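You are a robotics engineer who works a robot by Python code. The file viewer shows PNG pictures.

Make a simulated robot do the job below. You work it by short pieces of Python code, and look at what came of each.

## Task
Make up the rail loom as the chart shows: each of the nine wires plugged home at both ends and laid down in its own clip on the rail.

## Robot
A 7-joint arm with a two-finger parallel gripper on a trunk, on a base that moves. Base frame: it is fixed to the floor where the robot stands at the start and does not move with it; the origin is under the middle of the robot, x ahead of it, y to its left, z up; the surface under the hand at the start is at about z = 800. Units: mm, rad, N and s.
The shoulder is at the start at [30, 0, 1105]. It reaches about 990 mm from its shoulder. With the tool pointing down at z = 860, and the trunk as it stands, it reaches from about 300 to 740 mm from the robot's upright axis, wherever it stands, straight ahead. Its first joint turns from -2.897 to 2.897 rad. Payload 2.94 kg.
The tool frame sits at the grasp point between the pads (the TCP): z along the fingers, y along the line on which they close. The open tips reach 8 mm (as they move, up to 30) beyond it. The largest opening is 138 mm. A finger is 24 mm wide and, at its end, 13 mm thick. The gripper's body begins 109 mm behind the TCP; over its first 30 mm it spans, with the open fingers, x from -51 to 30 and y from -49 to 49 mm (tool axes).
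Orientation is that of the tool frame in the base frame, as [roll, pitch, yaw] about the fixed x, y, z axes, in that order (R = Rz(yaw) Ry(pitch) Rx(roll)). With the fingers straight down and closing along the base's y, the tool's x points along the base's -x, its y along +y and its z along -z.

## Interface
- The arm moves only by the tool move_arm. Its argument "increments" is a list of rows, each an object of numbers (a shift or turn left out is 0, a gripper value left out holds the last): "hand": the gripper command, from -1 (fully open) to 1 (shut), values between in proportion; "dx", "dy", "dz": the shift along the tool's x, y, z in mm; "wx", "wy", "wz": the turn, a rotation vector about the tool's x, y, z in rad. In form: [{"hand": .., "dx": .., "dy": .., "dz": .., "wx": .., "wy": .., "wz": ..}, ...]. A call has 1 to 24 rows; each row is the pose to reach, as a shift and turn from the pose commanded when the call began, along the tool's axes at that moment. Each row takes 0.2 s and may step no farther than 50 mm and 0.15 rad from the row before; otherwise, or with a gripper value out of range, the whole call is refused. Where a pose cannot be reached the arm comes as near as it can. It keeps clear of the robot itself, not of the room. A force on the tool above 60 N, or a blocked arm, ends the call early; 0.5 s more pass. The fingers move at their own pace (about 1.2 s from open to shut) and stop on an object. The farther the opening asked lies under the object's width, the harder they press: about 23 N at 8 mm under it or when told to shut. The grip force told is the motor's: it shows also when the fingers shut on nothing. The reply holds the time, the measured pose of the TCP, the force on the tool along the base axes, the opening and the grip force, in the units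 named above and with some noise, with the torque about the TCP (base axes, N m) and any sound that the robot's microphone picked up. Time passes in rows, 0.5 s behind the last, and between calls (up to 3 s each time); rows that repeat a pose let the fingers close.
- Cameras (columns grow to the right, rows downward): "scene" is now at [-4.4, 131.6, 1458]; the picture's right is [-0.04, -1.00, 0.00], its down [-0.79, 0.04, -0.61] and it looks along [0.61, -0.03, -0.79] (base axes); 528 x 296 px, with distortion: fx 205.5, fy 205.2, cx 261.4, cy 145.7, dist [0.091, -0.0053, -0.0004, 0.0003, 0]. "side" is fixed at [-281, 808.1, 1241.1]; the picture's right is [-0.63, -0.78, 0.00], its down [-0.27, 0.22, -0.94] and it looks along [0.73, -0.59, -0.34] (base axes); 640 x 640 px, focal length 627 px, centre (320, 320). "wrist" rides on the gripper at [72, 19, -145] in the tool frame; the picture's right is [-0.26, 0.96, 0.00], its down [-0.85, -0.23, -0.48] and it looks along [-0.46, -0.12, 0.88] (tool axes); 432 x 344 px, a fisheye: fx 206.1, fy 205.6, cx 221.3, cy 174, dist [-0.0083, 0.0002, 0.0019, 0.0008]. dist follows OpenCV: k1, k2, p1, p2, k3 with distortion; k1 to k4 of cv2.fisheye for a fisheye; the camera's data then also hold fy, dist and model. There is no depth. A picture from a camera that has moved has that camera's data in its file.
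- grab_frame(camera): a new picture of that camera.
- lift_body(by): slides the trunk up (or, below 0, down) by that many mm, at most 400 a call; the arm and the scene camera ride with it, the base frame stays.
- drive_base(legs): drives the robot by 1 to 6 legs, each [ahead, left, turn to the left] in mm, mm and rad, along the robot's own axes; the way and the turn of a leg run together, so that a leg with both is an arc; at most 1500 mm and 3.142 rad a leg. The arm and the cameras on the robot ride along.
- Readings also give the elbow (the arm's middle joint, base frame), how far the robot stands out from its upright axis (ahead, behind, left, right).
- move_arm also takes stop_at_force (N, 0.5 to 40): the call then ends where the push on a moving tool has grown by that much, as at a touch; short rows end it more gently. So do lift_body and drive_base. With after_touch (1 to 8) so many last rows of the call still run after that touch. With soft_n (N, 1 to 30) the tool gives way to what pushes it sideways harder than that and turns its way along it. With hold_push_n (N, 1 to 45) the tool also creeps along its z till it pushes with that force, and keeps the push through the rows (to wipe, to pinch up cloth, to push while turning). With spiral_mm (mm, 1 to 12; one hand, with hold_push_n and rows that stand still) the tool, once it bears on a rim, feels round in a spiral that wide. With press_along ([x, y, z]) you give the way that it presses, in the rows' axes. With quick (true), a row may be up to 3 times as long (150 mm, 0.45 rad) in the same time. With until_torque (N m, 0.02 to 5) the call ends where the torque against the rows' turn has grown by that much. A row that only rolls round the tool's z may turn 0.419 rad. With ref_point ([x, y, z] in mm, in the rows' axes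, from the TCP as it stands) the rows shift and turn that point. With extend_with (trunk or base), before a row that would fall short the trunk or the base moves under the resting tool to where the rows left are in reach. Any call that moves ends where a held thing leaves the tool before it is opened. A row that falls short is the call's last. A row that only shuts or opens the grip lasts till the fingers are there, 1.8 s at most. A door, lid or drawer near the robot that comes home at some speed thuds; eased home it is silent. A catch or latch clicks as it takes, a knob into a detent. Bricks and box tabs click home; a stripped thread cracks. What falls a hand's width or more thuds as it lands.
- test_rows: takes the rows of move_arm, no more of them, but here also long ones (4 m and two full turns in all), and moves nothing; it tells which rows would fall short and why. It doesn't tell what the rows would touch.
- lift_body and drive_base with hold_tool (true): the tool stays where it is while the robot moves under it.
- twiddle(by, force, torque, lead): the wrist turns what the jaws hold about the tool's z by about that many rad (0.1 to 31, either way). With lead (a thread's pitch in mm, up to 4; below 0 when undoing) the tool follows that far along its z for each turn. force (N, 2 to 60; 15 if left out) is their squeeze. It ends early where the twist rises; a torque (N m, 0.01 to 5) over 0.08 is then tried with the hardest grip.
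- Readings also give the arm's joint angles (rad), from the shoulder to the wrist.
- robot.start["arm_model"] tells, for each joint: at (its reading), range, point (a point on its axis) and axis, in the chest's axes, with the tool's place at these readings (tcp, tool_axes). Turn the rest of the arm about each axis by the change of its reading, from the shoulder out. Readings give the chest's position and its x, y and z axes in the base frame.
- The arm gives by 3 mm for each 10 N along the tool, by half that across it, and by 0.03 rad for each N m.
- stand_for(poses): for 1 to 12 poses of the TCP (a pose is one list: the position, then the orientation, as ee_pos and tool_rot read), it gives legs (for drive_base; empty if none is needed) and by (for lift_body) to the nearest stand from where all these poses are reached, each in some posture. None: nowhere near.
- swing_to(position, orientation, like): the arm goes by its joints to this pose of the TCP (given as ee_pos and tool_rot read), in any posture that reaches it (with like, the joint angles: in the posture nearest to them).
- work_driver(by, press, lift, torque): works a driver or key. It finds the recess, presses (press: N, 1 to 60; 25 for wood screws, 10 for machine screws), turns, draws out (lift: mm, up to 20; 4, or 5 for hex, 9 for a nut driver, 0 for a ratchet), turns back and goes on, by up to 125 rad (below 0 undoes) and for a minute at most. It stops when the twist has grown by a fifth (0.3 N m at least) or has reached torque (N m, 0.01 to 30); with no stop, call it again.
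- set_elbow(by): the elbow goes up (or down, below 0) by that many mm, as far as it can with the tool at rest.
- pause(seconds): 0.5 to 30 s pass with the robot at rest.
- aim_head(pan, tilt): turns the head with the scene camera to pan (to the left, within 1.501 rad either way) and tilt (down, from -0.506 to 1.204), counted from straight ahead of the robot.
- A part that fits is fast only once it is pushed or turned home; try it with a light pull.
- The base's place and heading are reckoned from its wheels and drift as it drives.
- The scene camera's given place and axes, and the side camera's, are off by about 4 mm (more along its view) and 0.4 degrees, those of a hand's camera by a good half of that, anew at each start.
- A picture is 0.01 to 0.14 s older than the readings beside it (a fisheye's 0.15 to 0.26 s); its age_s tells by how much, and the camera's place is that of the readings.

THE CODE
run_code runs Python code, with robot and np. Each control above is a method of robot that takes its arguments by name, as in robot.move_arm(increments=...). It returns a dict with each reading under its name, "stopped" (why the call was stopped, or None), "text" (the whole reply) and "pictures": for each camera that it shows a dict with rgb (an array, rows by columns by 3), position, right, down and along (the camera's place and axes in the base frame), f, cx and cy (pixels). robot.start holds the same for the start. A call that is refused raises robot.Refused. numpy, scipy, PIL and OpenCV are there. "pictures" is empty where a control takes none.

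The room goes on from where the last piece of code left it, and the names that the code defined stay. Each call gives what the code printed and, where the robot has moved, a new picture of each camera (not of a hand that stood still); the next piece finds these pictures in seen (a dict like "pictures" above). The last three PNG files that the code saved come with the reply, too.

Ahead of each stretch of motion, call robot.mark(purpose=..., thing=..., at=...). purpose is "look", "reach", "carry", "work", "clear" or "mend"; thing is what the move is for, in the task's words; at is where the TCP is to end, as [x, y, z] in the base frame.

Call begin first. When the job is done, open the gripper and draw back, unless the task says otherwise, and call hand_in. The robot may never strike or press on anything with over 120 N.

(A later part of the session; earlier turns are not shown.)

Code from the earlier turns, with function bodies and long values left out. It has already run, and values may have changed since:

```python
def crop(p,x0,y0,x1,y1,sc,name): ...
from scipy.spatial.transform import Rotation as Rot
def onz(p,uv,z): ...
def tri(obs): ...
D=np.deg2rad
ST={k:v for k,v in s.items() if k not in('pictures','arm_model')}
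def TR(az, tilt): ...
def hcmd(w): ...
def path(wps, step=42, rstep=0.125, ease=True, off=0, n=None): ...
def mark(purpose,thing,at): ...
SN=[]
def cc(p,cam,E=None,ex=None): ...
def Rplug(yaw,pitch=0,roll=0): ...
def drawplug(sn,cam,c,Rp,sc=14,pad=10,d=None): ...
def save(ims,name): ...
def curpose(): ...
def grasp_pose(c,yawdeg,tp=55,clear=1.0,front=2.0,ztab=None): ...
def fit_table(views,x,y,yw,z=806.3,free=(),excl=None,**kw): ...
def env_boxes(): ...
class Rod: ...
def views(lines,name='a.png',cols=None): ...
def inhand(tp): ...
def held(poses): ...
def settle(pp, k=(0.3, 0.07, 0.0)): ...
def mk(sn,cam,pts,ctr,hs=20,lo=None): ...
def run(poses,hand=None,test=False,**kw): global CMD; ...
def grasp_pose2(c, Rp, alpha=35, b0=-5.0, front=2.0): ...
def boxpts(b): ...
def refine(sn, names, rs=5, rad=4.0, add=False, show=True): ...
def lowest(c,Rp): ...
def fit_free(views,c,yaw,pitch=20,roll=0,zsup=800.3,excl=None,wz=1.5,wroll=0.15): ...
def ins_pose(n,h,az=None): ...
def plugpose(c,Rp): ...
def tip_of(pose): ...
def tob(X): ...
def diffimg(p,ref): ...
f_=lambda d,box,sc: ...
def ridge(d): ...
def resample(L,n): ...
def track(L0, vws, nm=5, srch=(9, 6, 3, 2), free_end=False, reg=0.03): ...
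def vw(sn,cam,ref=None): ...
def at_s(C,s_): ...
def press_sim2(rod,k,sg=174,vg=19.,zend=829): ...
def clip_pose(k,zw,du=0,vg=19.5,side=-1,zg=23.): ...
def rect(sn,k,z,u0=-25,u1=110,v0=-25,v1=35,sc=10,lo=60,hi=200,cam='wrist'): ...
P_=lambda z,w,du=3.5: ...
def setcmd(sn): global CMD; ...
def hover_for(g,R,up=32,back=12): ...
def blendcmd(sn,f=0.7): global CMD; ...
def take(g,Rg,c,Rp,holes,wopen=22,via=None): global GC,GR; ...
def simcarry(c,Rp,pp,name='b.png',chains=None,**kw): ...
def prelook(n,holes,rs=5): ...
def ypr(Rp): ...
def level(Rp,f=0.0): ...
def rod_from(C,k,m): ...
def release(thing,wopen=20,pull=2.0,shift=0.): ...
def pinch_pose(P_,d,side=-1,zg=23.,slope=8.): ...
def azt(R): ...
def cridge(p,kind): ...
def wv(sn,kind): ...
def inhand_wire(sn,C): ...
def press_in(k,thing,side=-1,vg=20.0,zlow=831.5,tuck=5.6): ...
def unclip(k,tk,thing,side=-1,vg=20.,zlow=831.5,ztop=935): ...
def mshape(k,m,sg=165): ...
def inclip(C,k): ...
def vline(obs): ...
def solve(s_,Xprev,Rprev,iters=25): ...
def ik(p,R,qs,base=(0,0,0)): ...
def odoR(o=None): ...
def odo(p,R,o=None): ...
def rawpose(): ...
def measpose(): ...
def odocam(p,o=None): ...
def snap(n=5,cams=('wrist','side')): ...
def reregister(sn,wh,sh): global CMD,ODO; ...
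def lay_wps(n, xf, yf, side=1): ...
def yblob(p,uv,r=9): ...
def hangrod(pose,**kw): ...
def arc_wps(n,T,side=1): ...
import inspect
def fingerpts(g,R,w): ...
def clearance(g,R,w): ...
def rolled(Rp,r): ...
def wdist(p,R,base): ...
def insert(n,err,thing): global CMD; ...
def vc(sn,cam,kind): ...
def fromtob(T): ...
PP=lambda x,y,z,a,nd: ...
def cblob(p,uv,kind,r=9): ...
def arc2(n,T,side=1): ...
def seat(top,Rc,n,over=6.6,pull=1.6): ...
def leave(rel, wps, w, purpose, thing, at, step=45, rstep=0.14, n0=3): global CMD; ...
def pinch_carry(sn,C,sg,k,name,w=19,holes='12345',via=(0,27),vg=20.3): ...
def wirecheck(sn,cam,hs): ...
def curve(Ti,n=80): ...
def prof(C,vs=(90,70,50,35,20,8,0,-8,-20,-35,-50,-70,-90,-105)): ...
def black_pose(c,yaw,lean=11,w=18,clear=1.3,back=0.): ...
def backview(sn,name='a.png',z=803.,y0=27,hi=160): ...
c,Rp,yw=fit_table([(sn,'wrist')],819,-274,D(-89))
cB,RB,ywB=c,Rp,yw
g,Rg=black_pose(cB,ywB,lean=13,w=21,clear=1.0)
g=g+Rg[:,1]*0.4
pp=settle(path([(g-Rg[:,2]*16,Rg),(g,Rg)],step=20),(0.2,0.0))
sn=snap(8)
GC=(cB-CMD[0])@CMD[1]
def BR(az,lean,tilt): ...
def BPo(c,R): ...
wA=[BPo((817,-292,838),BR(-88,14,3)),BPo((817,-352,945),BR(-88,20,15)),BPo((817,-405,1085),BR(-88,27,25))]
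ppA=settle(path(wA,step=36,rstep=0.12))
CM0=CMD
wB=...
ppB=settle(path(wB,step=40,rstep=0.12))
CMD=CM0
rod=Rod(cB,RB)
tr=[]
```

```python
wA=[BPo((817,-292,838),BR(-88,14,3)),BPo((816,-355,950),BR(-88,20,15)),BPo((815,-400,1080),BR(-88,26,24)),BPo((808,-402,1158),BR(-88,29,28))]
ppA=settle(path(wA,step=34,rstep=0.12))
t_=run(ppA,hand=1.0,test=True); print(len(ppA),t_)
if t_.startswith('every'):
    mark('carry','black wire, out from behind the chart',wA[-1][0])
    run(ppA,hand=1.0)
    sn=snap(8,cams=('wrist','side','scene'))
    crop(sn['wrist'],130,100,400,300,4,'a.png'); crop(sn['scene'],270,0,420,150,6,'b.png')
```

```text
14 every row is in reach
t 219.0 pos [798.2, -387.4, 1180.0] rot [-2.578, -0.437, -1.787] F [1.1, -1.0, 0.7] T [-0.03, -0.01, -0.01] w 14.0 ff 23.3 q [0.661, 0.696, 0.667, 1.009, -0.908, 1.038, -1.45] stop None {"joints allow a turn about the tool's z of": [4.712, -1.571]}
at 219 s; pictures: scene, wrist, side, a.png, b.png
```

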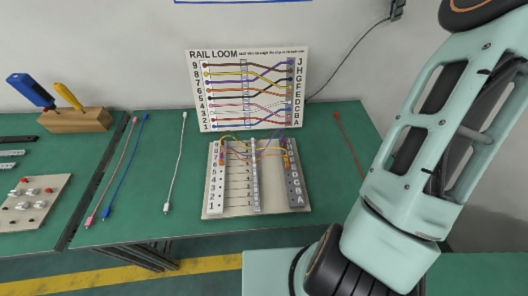

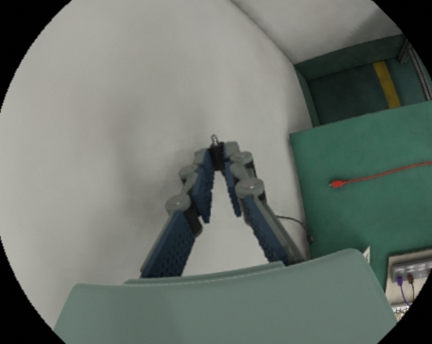

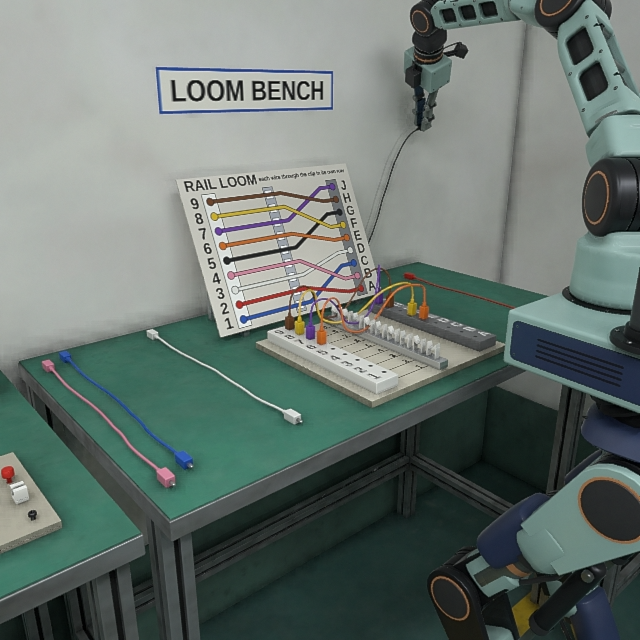

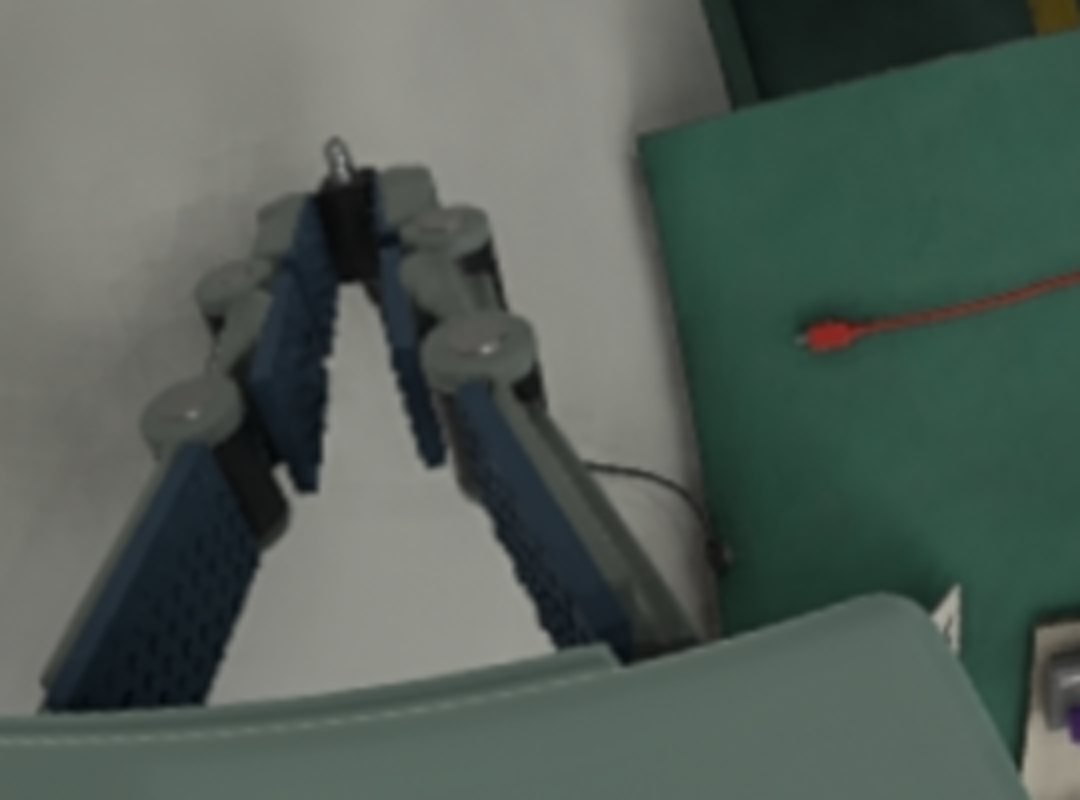

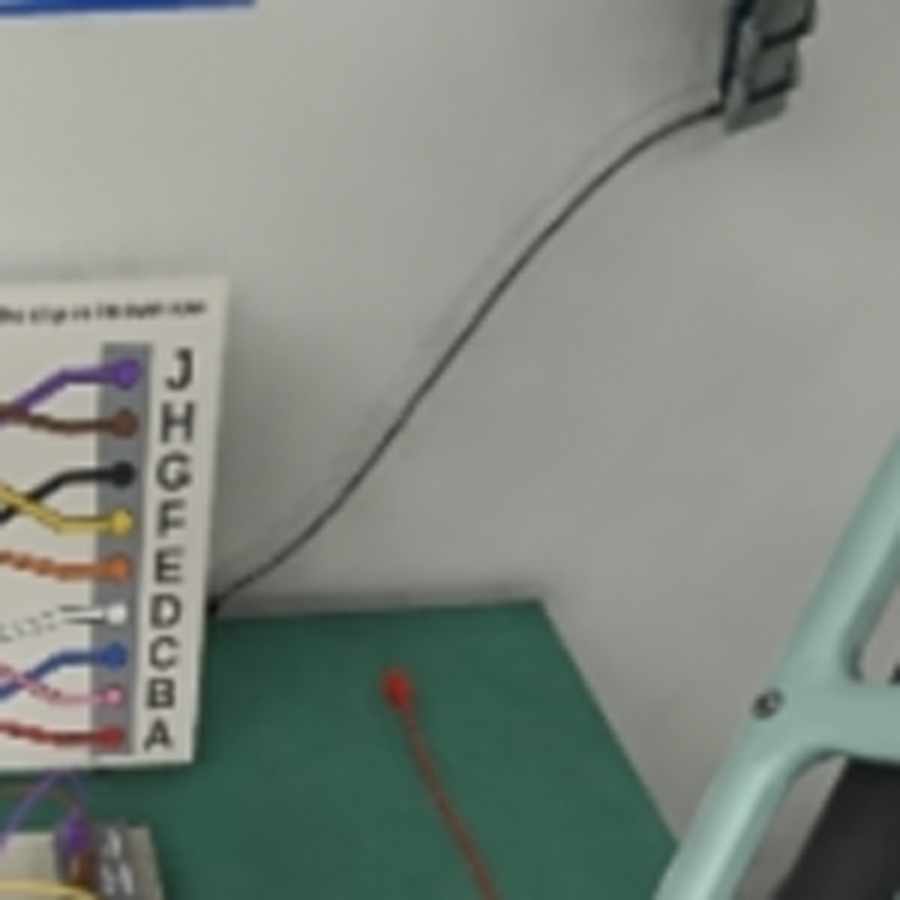

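```python
print(onz(cc(sn['wrist'],'wrist'),np.array([130+718/4,100+552/4]),810))
wB=[BPo((735,-385,1172),BR(-105,20,30)),BPo((610,-310,1165),BR(-140,8,30)),BPo((490,-245,1090),BR(-168,2,24)),BPo((402,-218,920),BR(-178,0,8)),BPo((388,-215,835),BR(-178,0,1)),BPo((387,-215,807.8),BR(-178,0,0))]
ppB=settle(path(wB,step=40,rstep=0.12))
t_=run(ppB,hand=1.0,test=True); print(len(ppB),t_)
rod=Rod(cB,RB); rod.boxes=list(rod.boxes)+[(np.array([732,-80,807.]),np.eye(3),np.array([72,9,7.])),(np.array([797,-80,940.]),np.eye(3),np.array([7,9,140.]))]
for i in range(4): rod.step()
rod.follow(held(ppA),ds=8); print(rod.info()); tr=[]; rod.follow(held(ppB),ds=8,tr=tr); print(rod.info())
views(tr[::2]+tr[-1:]+[np.array([[323,-317,806],[530,-310,803],[740,-305,806.]])],'b.png')
```

```text
[ 827.18 -175.79  810.  ]
24 every row is in reach
plug2 [ 820. -171.  816.] yaw 92 nose-down 46 roll -20 top 1153 twist 0
plug2 [ 805. -188.  807.] yaw 7 nose-down -2 roll 0 top 808 twist 0
at 219 s; pictures: scene, wrist, side, b.png
```

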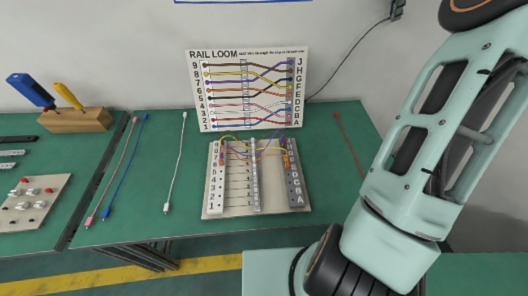

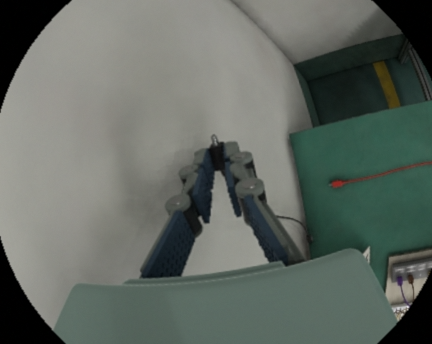

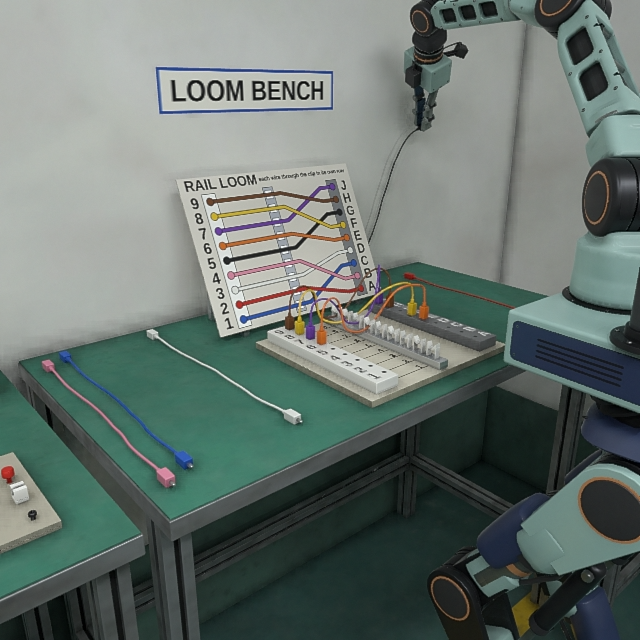

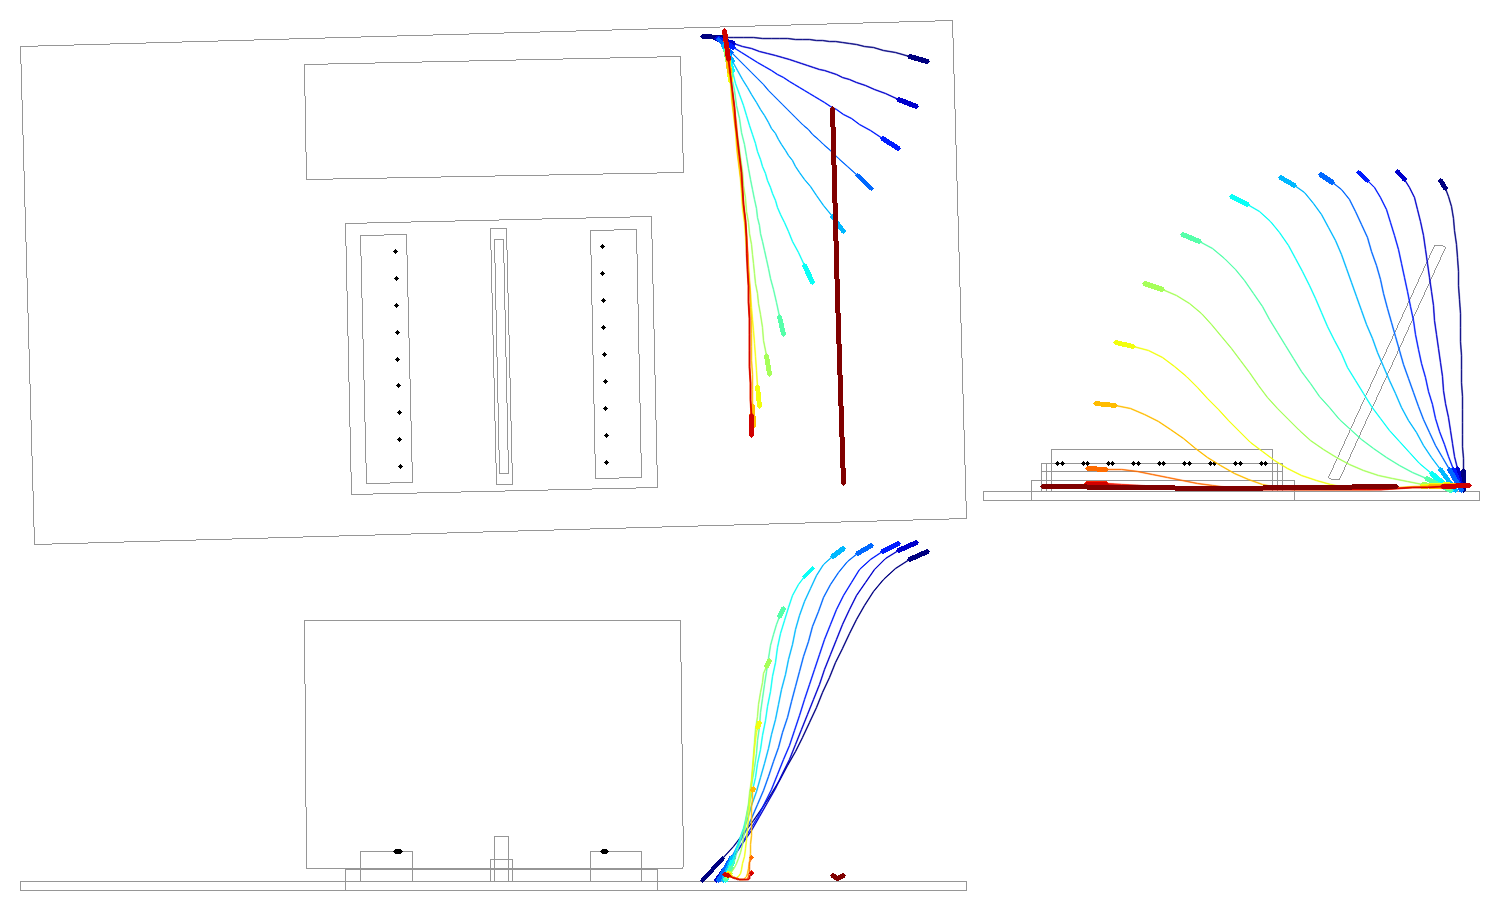

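```python
wB=[BPo((725,-385,1178),BR(-105,20,30)),BPo((590,-310,1170),BR(-140,8,30)),BPo((470,-245,1090),BR(-168,2,24)),BPo((388,-219,920),BR(-177,0,8)),BPo((374,-216,835),BR(-177,0,1)),BPo((373,-216,807.8),BR(-177,0,0))]
ppB=settle(path(wB,step=40,rstep=0.12))
t_=run(ppB,hand=1.0,test=True); print(len(ppB),t_)
if t_.startswith('every'):
    mark('carry','black wire, to the free lane right of the board',wB[-1][0])
    run(ppB,hand=1.0)
    sn=snap(8,cams=('wrist','side','scene')); refine(sn,list('ABCD'))
    print(held([sn['pose']])[0][0])
    save([drawplug(sn,'wrist',*held([sn['pose']])[0],pad=24),drawplug(sn,'side',*held([sn['pose']])[0],pad=24),drawplug(sn,'scene',*held([sn['pose']])[0],pad=14)],'a.png')
```

```text
24 every row is in reach
t 224.2 pos [376.0, -216.8, 836.0] rot [-3.136, 0.004, -3.086] F [0.5, 0.2, 0.8] T [-0.06, 0.02, 0.04] w 13.7 ff 23.2 q [0.834, 0.367, 0.34, 2.482, -0.386, 0.328, -0.204] stop None {"joints allow a turn about the tool's z of": [4.712, -3.491]}
holes [('A', [-0.4, -1.4]), ('B', [-0.1, -1.3]), ('C', [0.1, -1.1]), ('D', [0.0, -0.8])]
pose corr [ 0.99  0.31  0.11  0.13  1.02 -1.66]
[ 375.14 -216.31  807.27]
at 224 s; pictures: scene, wrist, side, a.png
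```

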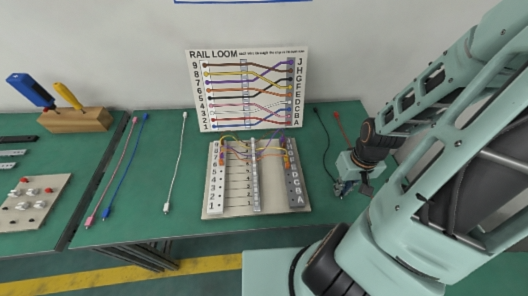

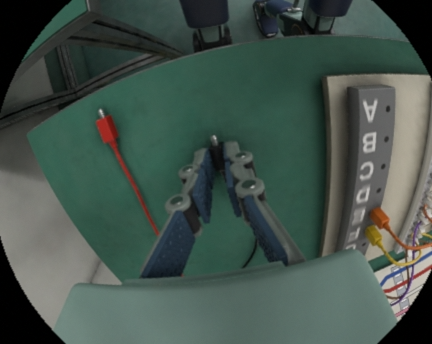

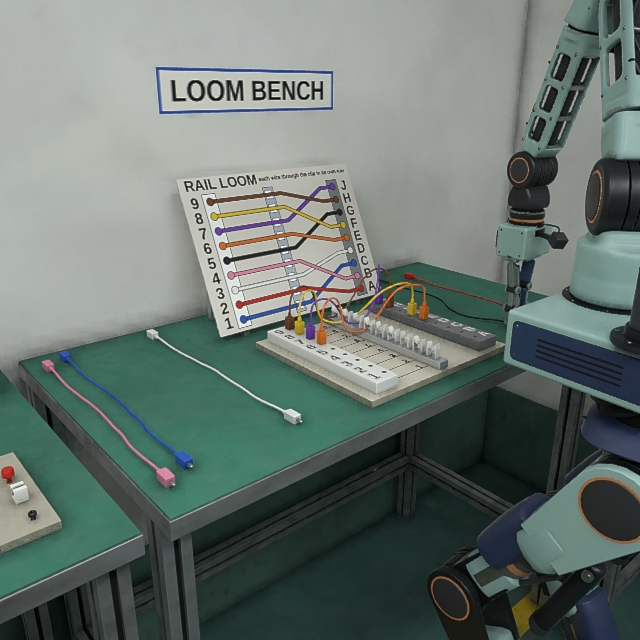

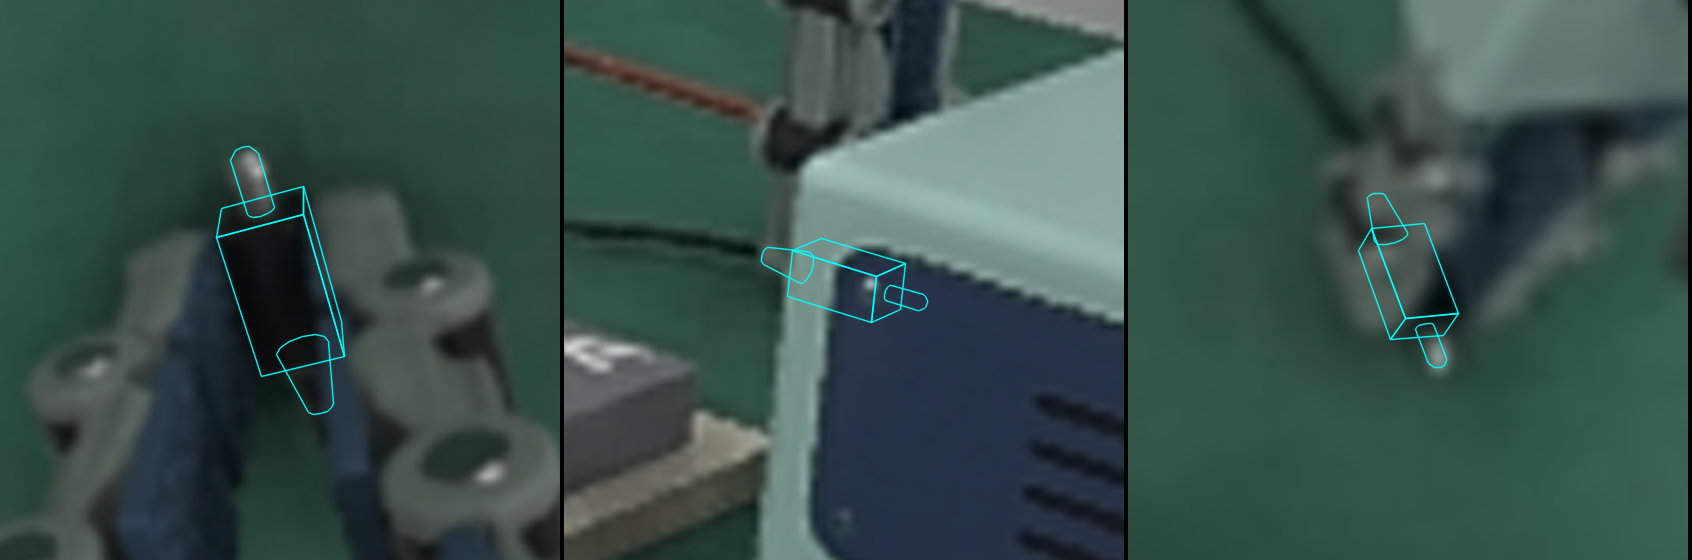

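```python
blendcmd(sn)
c0,Rp0=held([CMD])[0]; c0[2]=806.3
g,Rg=grasp_pose(c0,183,clear=2.5,front=2.4)
p0,Rc=curpose()
pp=settle(path([(g+28*Rg[:,2],Rg)],step=20,rstep=0.14,off=28),(0.25,0,0))
rows=[(p0-[0,0,0.8],Rc,hcmd(25))]+[(p,R,hcmd(25)) for p,R in pp]
print([round(fingerpts(p,R,25)[:,2].min(),1) for p,R,_ in rows])
t_=run(rows,test=True); print(t_)
if t_.startswith('every'):
    mark('reach','plug of the black wire',g)
    run(rows)
    sn=snap(8,cams=('wrist','scene')); refine(sn,list('ABC'))
    c,Rp,yw=fit_table([(sn,'wrist')],c0[0],c0[1],D(183))
    save([drawplug(sn,'wrist',c,Rp,pad=22),drawplug(sn,'scene',c,Rp,pad=14)],'a.png')
```

```text
[np.float64(807.4), np.float64(807.7), np.float64(806.7), np.float64(805.7), np.float64(804.8), np.float64(803.9), np.float64(803.3), np.float64(802.7), np.float64(802.6), np.float64(802.6), np.float64(802.6)]
every row is in reach
t 227.0 pos [396.8, -215.7, 828.5] rot [3.141, -0.963, -3.082] F [-0.5, -0.6, 1.0] T [0.01, 0.0, -0.03] w 24.5 ff 0.0 q [0.424, 1.004, 0.222, 1.651, -0.403, 1.491, -0.017] stop None {"joints allow a turn about the tool's z of": [4.363, -3.491]}
holes []
plug [ 371.18 -214.89  806.3 ] yaw 190.8 pitch 0.0 roll 0.0 rms 3.2
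at 227 s; pictures: scene, wrist, side, a.png
```

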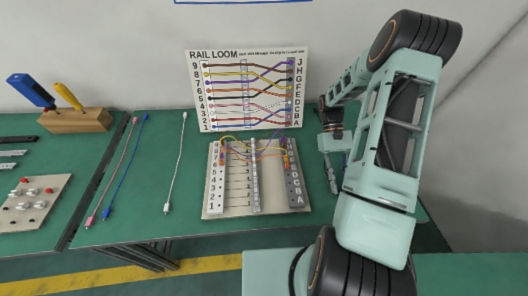

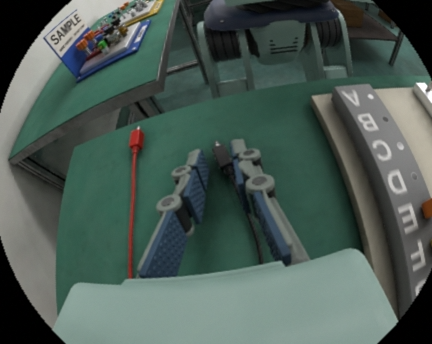

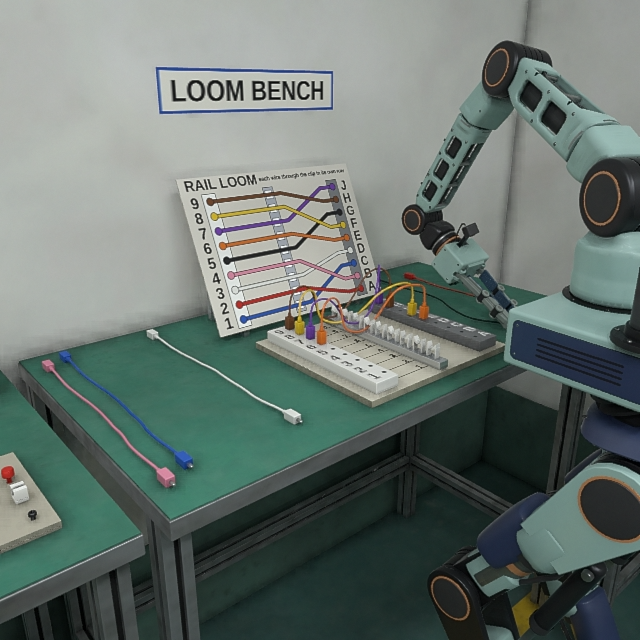

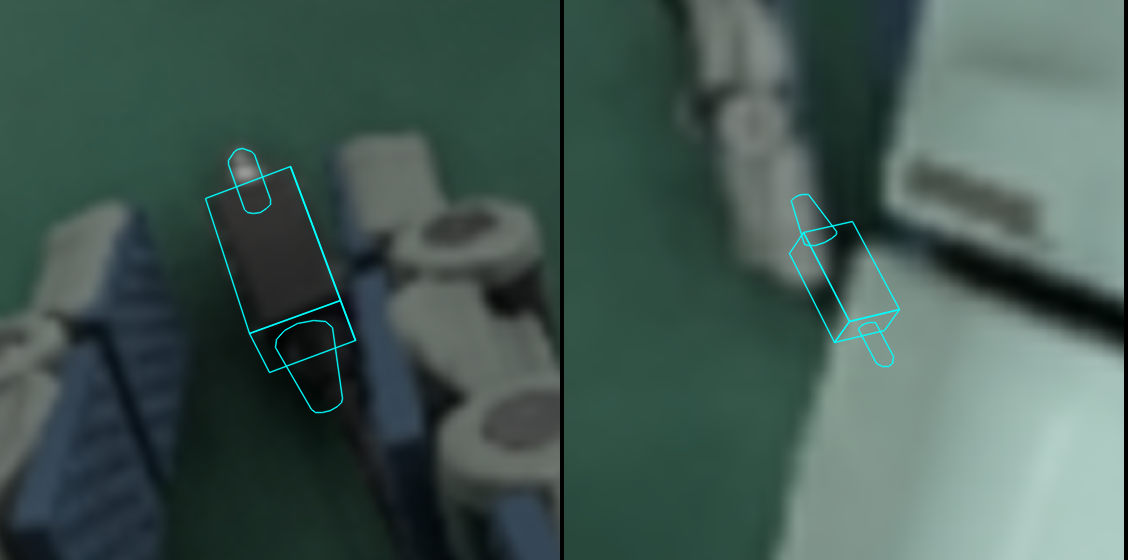

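```python
cq,Rq=fit_free([(sn,'wrist')],c,yw,0,0)
save([drawplug(sn,'wrist',cq,Rq,pad=12),mk(sn,'wrist',[],cq,26),mk(SN[-2],'side',[],np.array([480,-200,806.]),70)],'a.png')
```

```text
plug [ 371.53 -213.68  807.18] yaw 194.5 pitch 4.4 roll 2.4 low 800.2 rms 2.4
at 227 s; pictures: a.png
```

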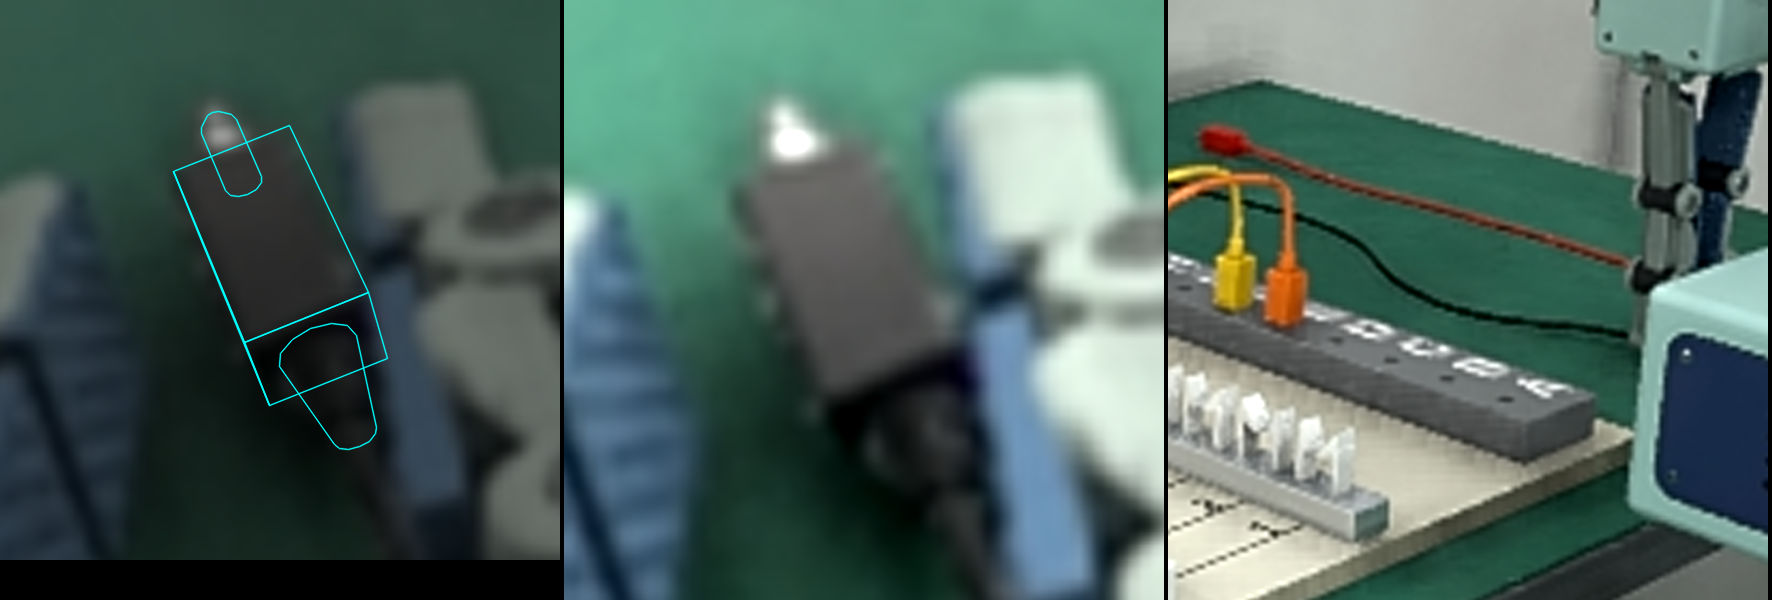

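```python
blendcmd(sn)
Rp=Rplug(D(191),D(3)); c=cq.copy(); c[2]=806.9
g,Rg=grasp_pose2(c,Rp,b0=-5.3,front=2.4); print(g,fingerpts(g,Rg,22)[:,2].min(),grasp_pose(c,191,clear=1.5,front=2.4)[0])
pp=settle(path([(g+28*Rg[:,2],Rg)],step=10,rstep=0.08,off=28),(0.2,0,0))
run([(p,R,hcmd(25)) for p,R in pp]+[(g,Rg,1.0)])
sn=snap(10); print('pose-cmd',sn['pose'][0]-CMD[0]); blendcmd(sn)
GC=(c-CMD[0])@CMD[1]; G=CMD[1].T@Rp; al=np.rad2deg(np.arctan2(G[0,0],G[2,0])); print('GC',GC,'alpha',al); GC[1]=0.2; GR=inhand(90-al)
ch,Rh=held([sn['pose']])[0]
save([drawplug(sn,'wrist',ch,Rh,pad=14),mk(sn,'wrist',[tip_of(sn['pose'])],ch,28)],'a.png')
```

```text
[ 390.95 -209.9   828.61] 801.9114041498104 [ 392.43 -209.61  827.44]
t 228.8 pos [391.8, -210.2, 828.3] rot [-3.139, -0.908, -2.948] F [0.1, -0.4, -0.1] T [0.0, 0.04, -0.01] w 13.0 ff 23.0 q [0.386, 0.942, 0.239, 1.758, -0.471, 1.398, -0.03] stop None {'mean force': [-0.29, 0.28, -0.01], "joints allow a turn about the tool's z of": [4.363, -3.491]}
pose-cmd [-0.62 -0.18 -0.31]
GC [-5.04  0.07 28.47] alpha 34.98795192860943
at 229 s; pictures: scene, wrist, side, a.png
```

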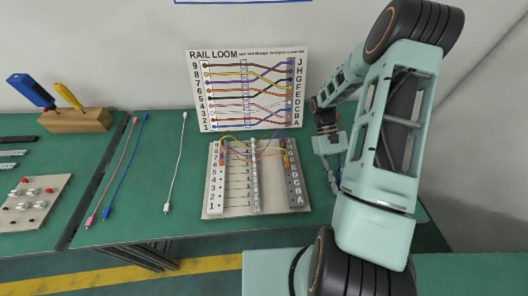

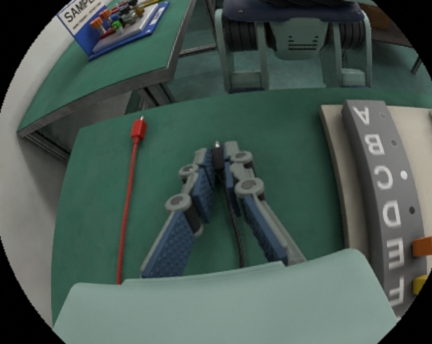

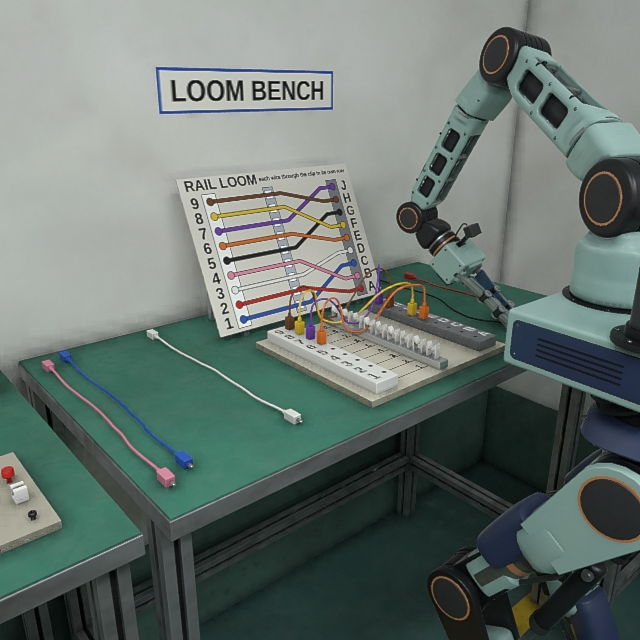

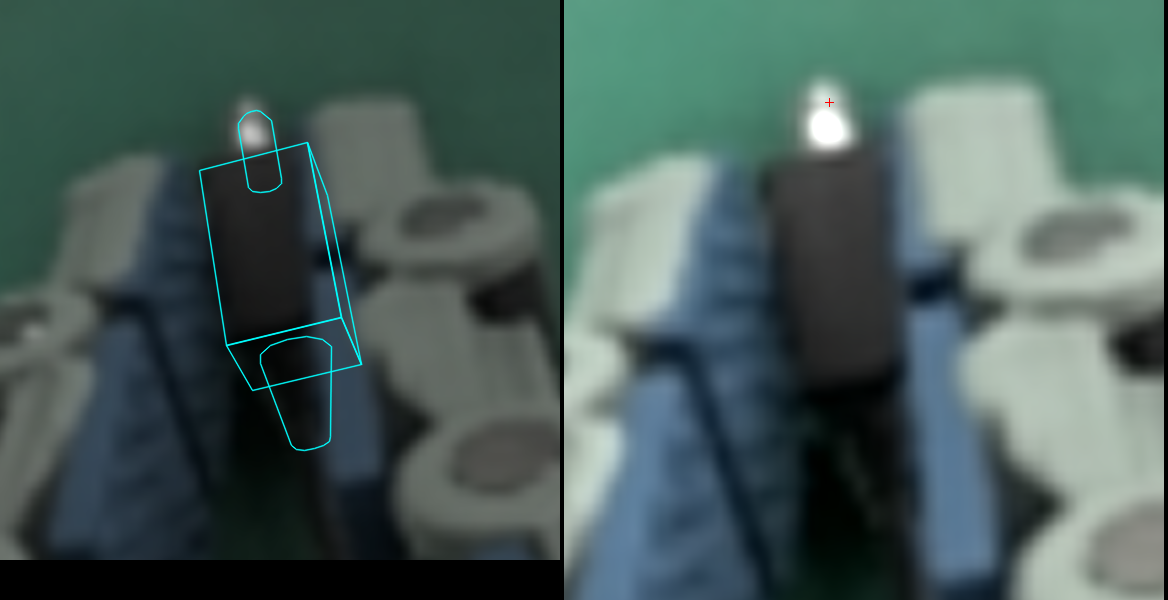

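```python
c[2]=806.4; GC=(c-CMD[0])@CMD[1]; GC[1]=0.1; GC[0]+=0.2; GR=inhand(90-37.3); print(GC)
T=(425,-186)
hang,_=arc_wps(5,T,side=-1); hang=(hang[0]+[0,0,6],hang[1]); print(hang[0],ypr(held([hang])[0][1]))
w1=[PP(383,-212,870,189,12),PP(415,-210,1020,183,40),PP(442,-205,1142,174,54),PP(442,-140,1160,130,55),hang]
pp=settle(path(w1,step=45,rstep=0.13))
t_=run(pp,hand=1.0,test=True); print(len(pp),t_)
if t_.startswith('every'):
    mark('carry','black wire plug to socket 5',ins_pose(5,14.5)[0])
    run(pp,hand=1.0)
    sn=snap(8,cams=('wrist','side','scene'))
    ch,Rh=held([sn['pose']])[0]
    save([drawplug(sn,'side',ch,Rh,pad=14),mk(sn,'side',[np.array([*T,800.])],np.array([*T,830.]),60),mk(sn,'scene',[np.array([*T,800.])],np.array([*T,830.]),40)],'a.png')
```

```text
[-5.23  0.1  28.77]
[ 435.79  -76.15 1181.54] [84.34 55.    0.  ]
24 every row is in reach
t 234.7 pos [437.5, -84.1, 1183.0] rot [-3.139, 0.034, 1.584] F [0.3, 0.3, -0.9] T [-0.01, 0.01, 0.02] w 13.0 ff 22.9 q [-0.243, -0.19, -0.218, 1.878, -0.075, 1.452, 1.597] stop stopped in row 23: the arm was blocked (arm near the robot's body); the commanded pose is now the measured one {"joints allow a turn about the tool's z of": [0.0, -5.585], 'stops so far': 1, 'stopped in row 23': "the arm was blocked (arm near the robot's body); the commanded pose is now the measured one"}
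at 237 s; pictures: scene, wrist, side, a.png
```

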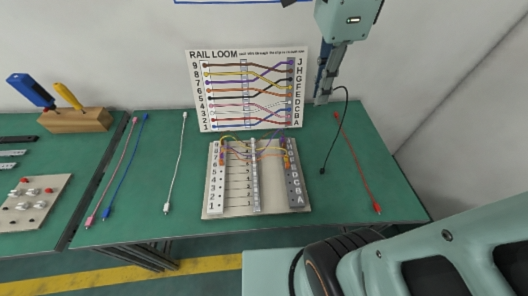

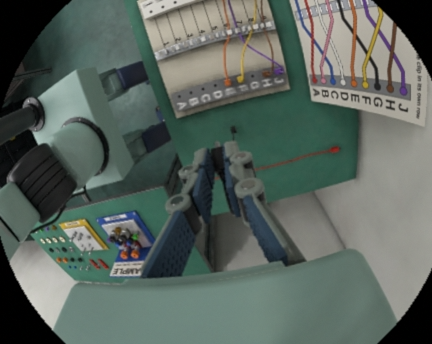

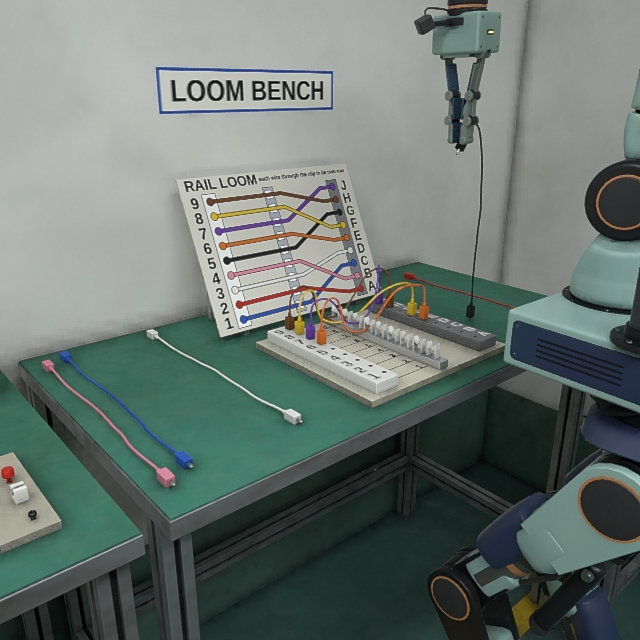

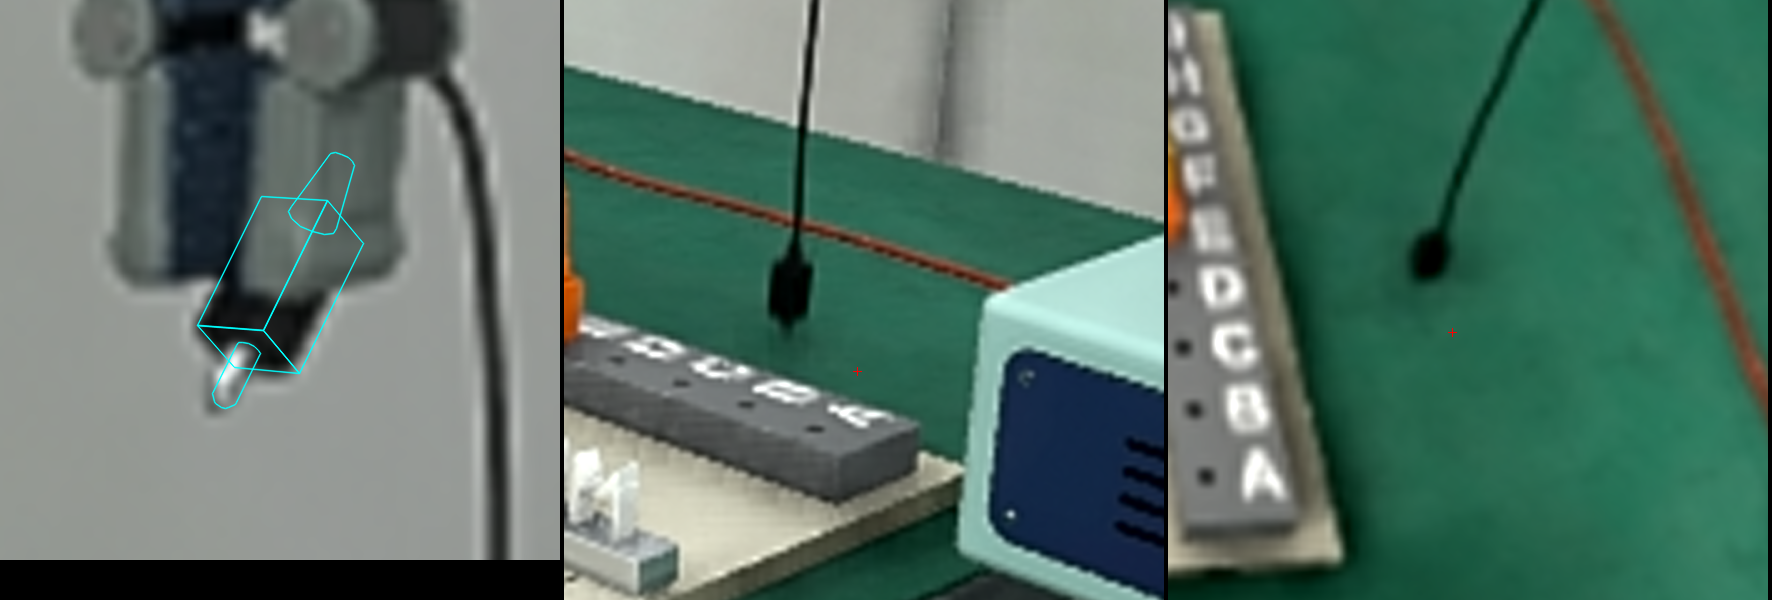

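```python
s2=snap(4,cams=('side','scene'))
u1=cblob(s2['side'],(470,311),'black',8); u2=cblob(s2['scene'],(322,171),'black',5)
X,e=tri([(cc(s2['side'],'side'),u1),(cc(s2['scene'],'scene'),u2)]); print(X,e,held([CMD])[0][0],ST['elbow'])
```

```text
[ 445.55 -167.61  823.57] [ 0.11  0.05 -0.12 -0.18] [ 436.45  -90.31 1154.42] [85.9, -86.2, 1462.5]
at 238 s; pictures: none, as the robot has not moved
```

```python
RY=lambda a: Rot.from_euler('y',D(a)).as_matrix()
Tn=(432,-190)
w2=arc2(5,Tn,side=-1)
h2=held(w2)
w=[plugpose((428,-113,1153),RY(10)@Rplug(D(81),D(52))),plugpose(np.array([432,-92,1133.]),RY(8)@Rplug(D(84),D(53))),plugpose(h2[1][0],RY(3)@h2[1][1])]+w2[2:]
print([held([x])[0][0].round(0) for x in w])
pp=settle(path(w[:1],step=14,rstep=0.07),(0.2,0.,0.))
CM0=CMD; CMD=w[0]; pp2=settle(path(w[1:],step=38,rstep=0.12)); CMD=CM0
t_=run(pp+pp2,hand=1.0,test=True); print(len(pp),len(pp2),t_)
if t_.startswith('every'):
    r=run(pp+pp2,hand=1.0)
    if not r['stopped']: sn,err=prelook(5,list('12345'))
```

```text
[array([ 428., -113., 1153.]), array([ 432.,  -92., 1133.]), array([ 448.,    9., 1093.]), array([ 453.,   81., 1032.]), array([458., 139., 948.]), array([461., 178., 890.]), array([461., 178., 858.])]
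7 16 would fall short: row 16, 17, 18, 19, 20, 21, 22, 23 (row 16: joint 1, 7 at its end (1 is at the shoulder); short by 8.0 mm and 0.017 rad; another posture of the arm reaches the last pose; with extend_with the robot looks for a place from which the rows are in reach)
at 238 s; pictures: scene, wrist, side
```

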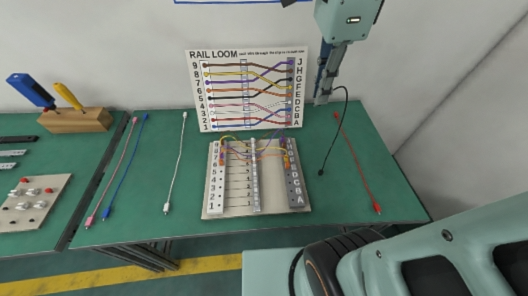

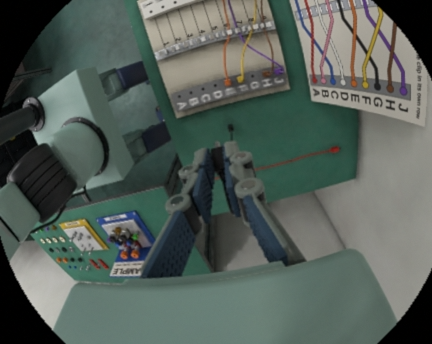

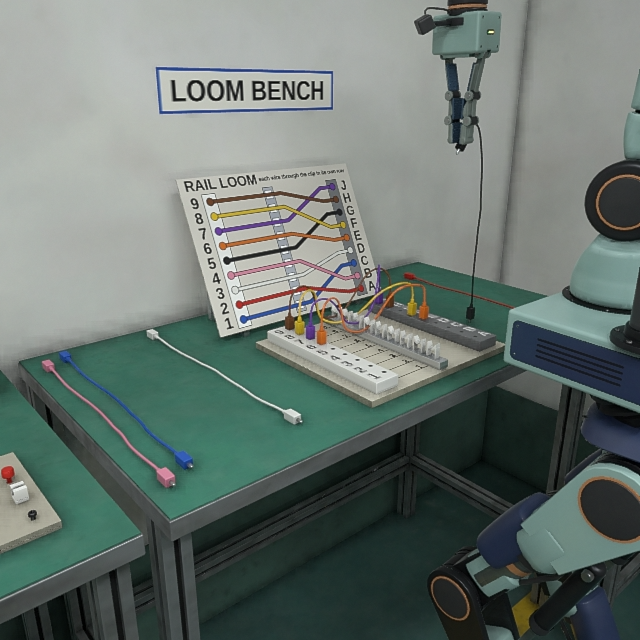

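```python
def plan(r0,x0):
    global CMD
    w=[plugpose((x0,-113,1153),RY(r0)@Rplug(D(80),D(52))),plugpose(np.array([x0+6,-92,1133.]),RY(r0)@Rplug(D(83),D(53))),plugpose(h2[1][0],RY(r0*0.6)@h2[1][1]),plugpose(h2[2][0],RY(r0*0.25)@h2[2][1])]+w2[3:]
    pp=settle(path(w[:1],step=14,rstep=0.09),(0.2,0.))
    CM0=CMD; CMD=w[0]; pp2=settle(path(w[1:],step=38,rstep=0.12)); CMD=CM0
    return pp+pp2
PL={}
for r0,x0 in ((16,423),(21,419)):
    PL[r0]=plan(r0,x0); print(r0,len(PL[r0]),run(PL[r0],hand=1.0,test=True))
    q=np.array(ST['joint angles'])
    for p,R in PL[r0][::3]:
        q,e=ik(p,R,q); print(q.round(2),end=' ')
    print()
```

```text
16 22 every row is in reach
[-0.23 -0.17 -0.22  1.86 -0.07  1.48  1.6 ] [-0.14 -0.01 -0.23  1.74 -0.02  1.66  1.63] [-0.16  0.02 -0.23  1.75 -0.01  1.65  1.64] [-0.44  0.05 -0.2   1.81 -0.05  1.49  1.9 ] [-0.7   0.18 -0.17  1.85 -0.14  1.33  2.21] [-0.9   0.44 -0.16  1.79 -0.25  1.25  2.47] [-1.02  0.79 -0.15  1.57 -0.31  1.31  2.59] [-1.02  0.82 -0.15  1.57 -0.31  1.28  2.6 ] 
21 23 every row is in reach
[-0.23 -0.17 -0.22  1.86 -0.07  1.48  1.6 ] [-0.15 -0.01 -0.23  1.74 -0.03  1.67  1.62] [-0.12  0.07 -0.23  1.68 -0.01  1.76  1.63] [-0.33  0.09 -0.21  1.76 -0.02  1.6   1.78] [-0.61  0.15 -0.18  1.82 -0.08  1.42  2.09] [-0.84  0.35 -0.17  1.82 -0.21  1.27  2.38] [-1.    0.69 -0.16  1.62 -0.29  1.31  2.56] [-1.02  0.82 -0.15  1.57 -0.31  1.28  2.6 ]
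at 238 s; pictures: scene, wrist, side
```

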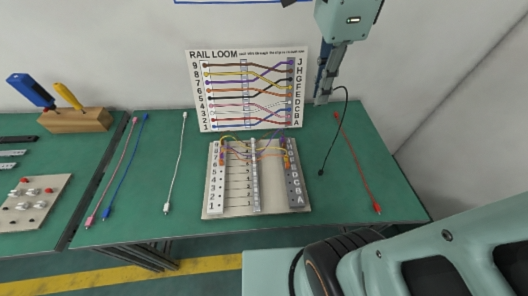

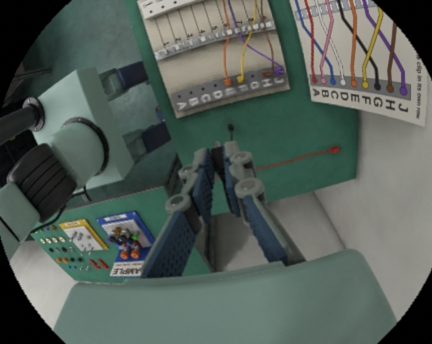

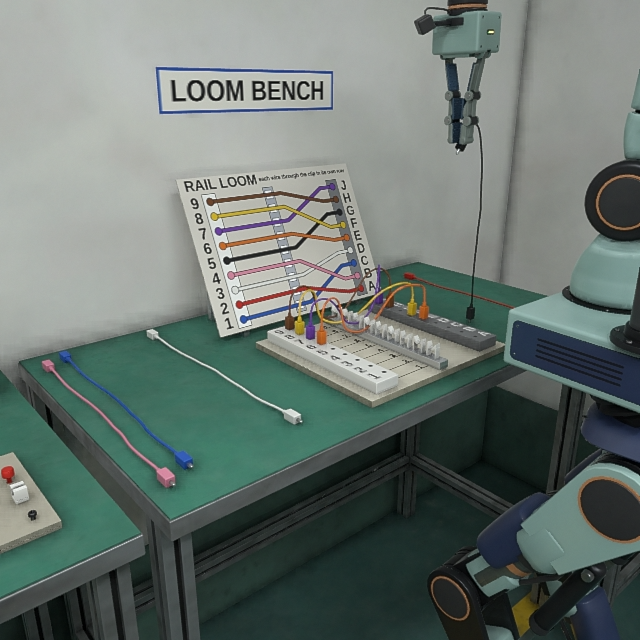

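```python
mark('carry','black wire plug to socket 5',ins_pose(5,14.5)[0])
r=run(PL[21],hand=1.0)
if not r['stopped']: sn,err=prelook(5,list('12345'))
```

```text
t 244.1 pos [460.7, 199.5, 878.3] rot [3.14, 0.652, 1.598] F [0.4, -0.2, -0.8] T [0.02, 0.02, -0.01] w 13.0 ff 22.8 q [-1.248, 0.88, -0.494, 1.574, -0.07, 1.243, 2.403] stop None {"joints allow a turn about the tool's z of": [1.396, -6.109], 'stops so far': 1}
holes [('1', [-1.0, -0.6]), ('2', [-1.0, -0.6]), ('3', [-1.1, -0.6]), ('4', [-0.9, -0.5]), ('5', [-0.9, -0.4])]
pose corr [ 0.72 -0.82  0.24 -0.37  1.22  1.76]
tip-sock seen [ 0.63 -0.88  5.01] cmd [0.  0.  4.5] read [-0.08 -0.04  4.76]
at 244 s; pictures: scene, wrist, side, a.png
```

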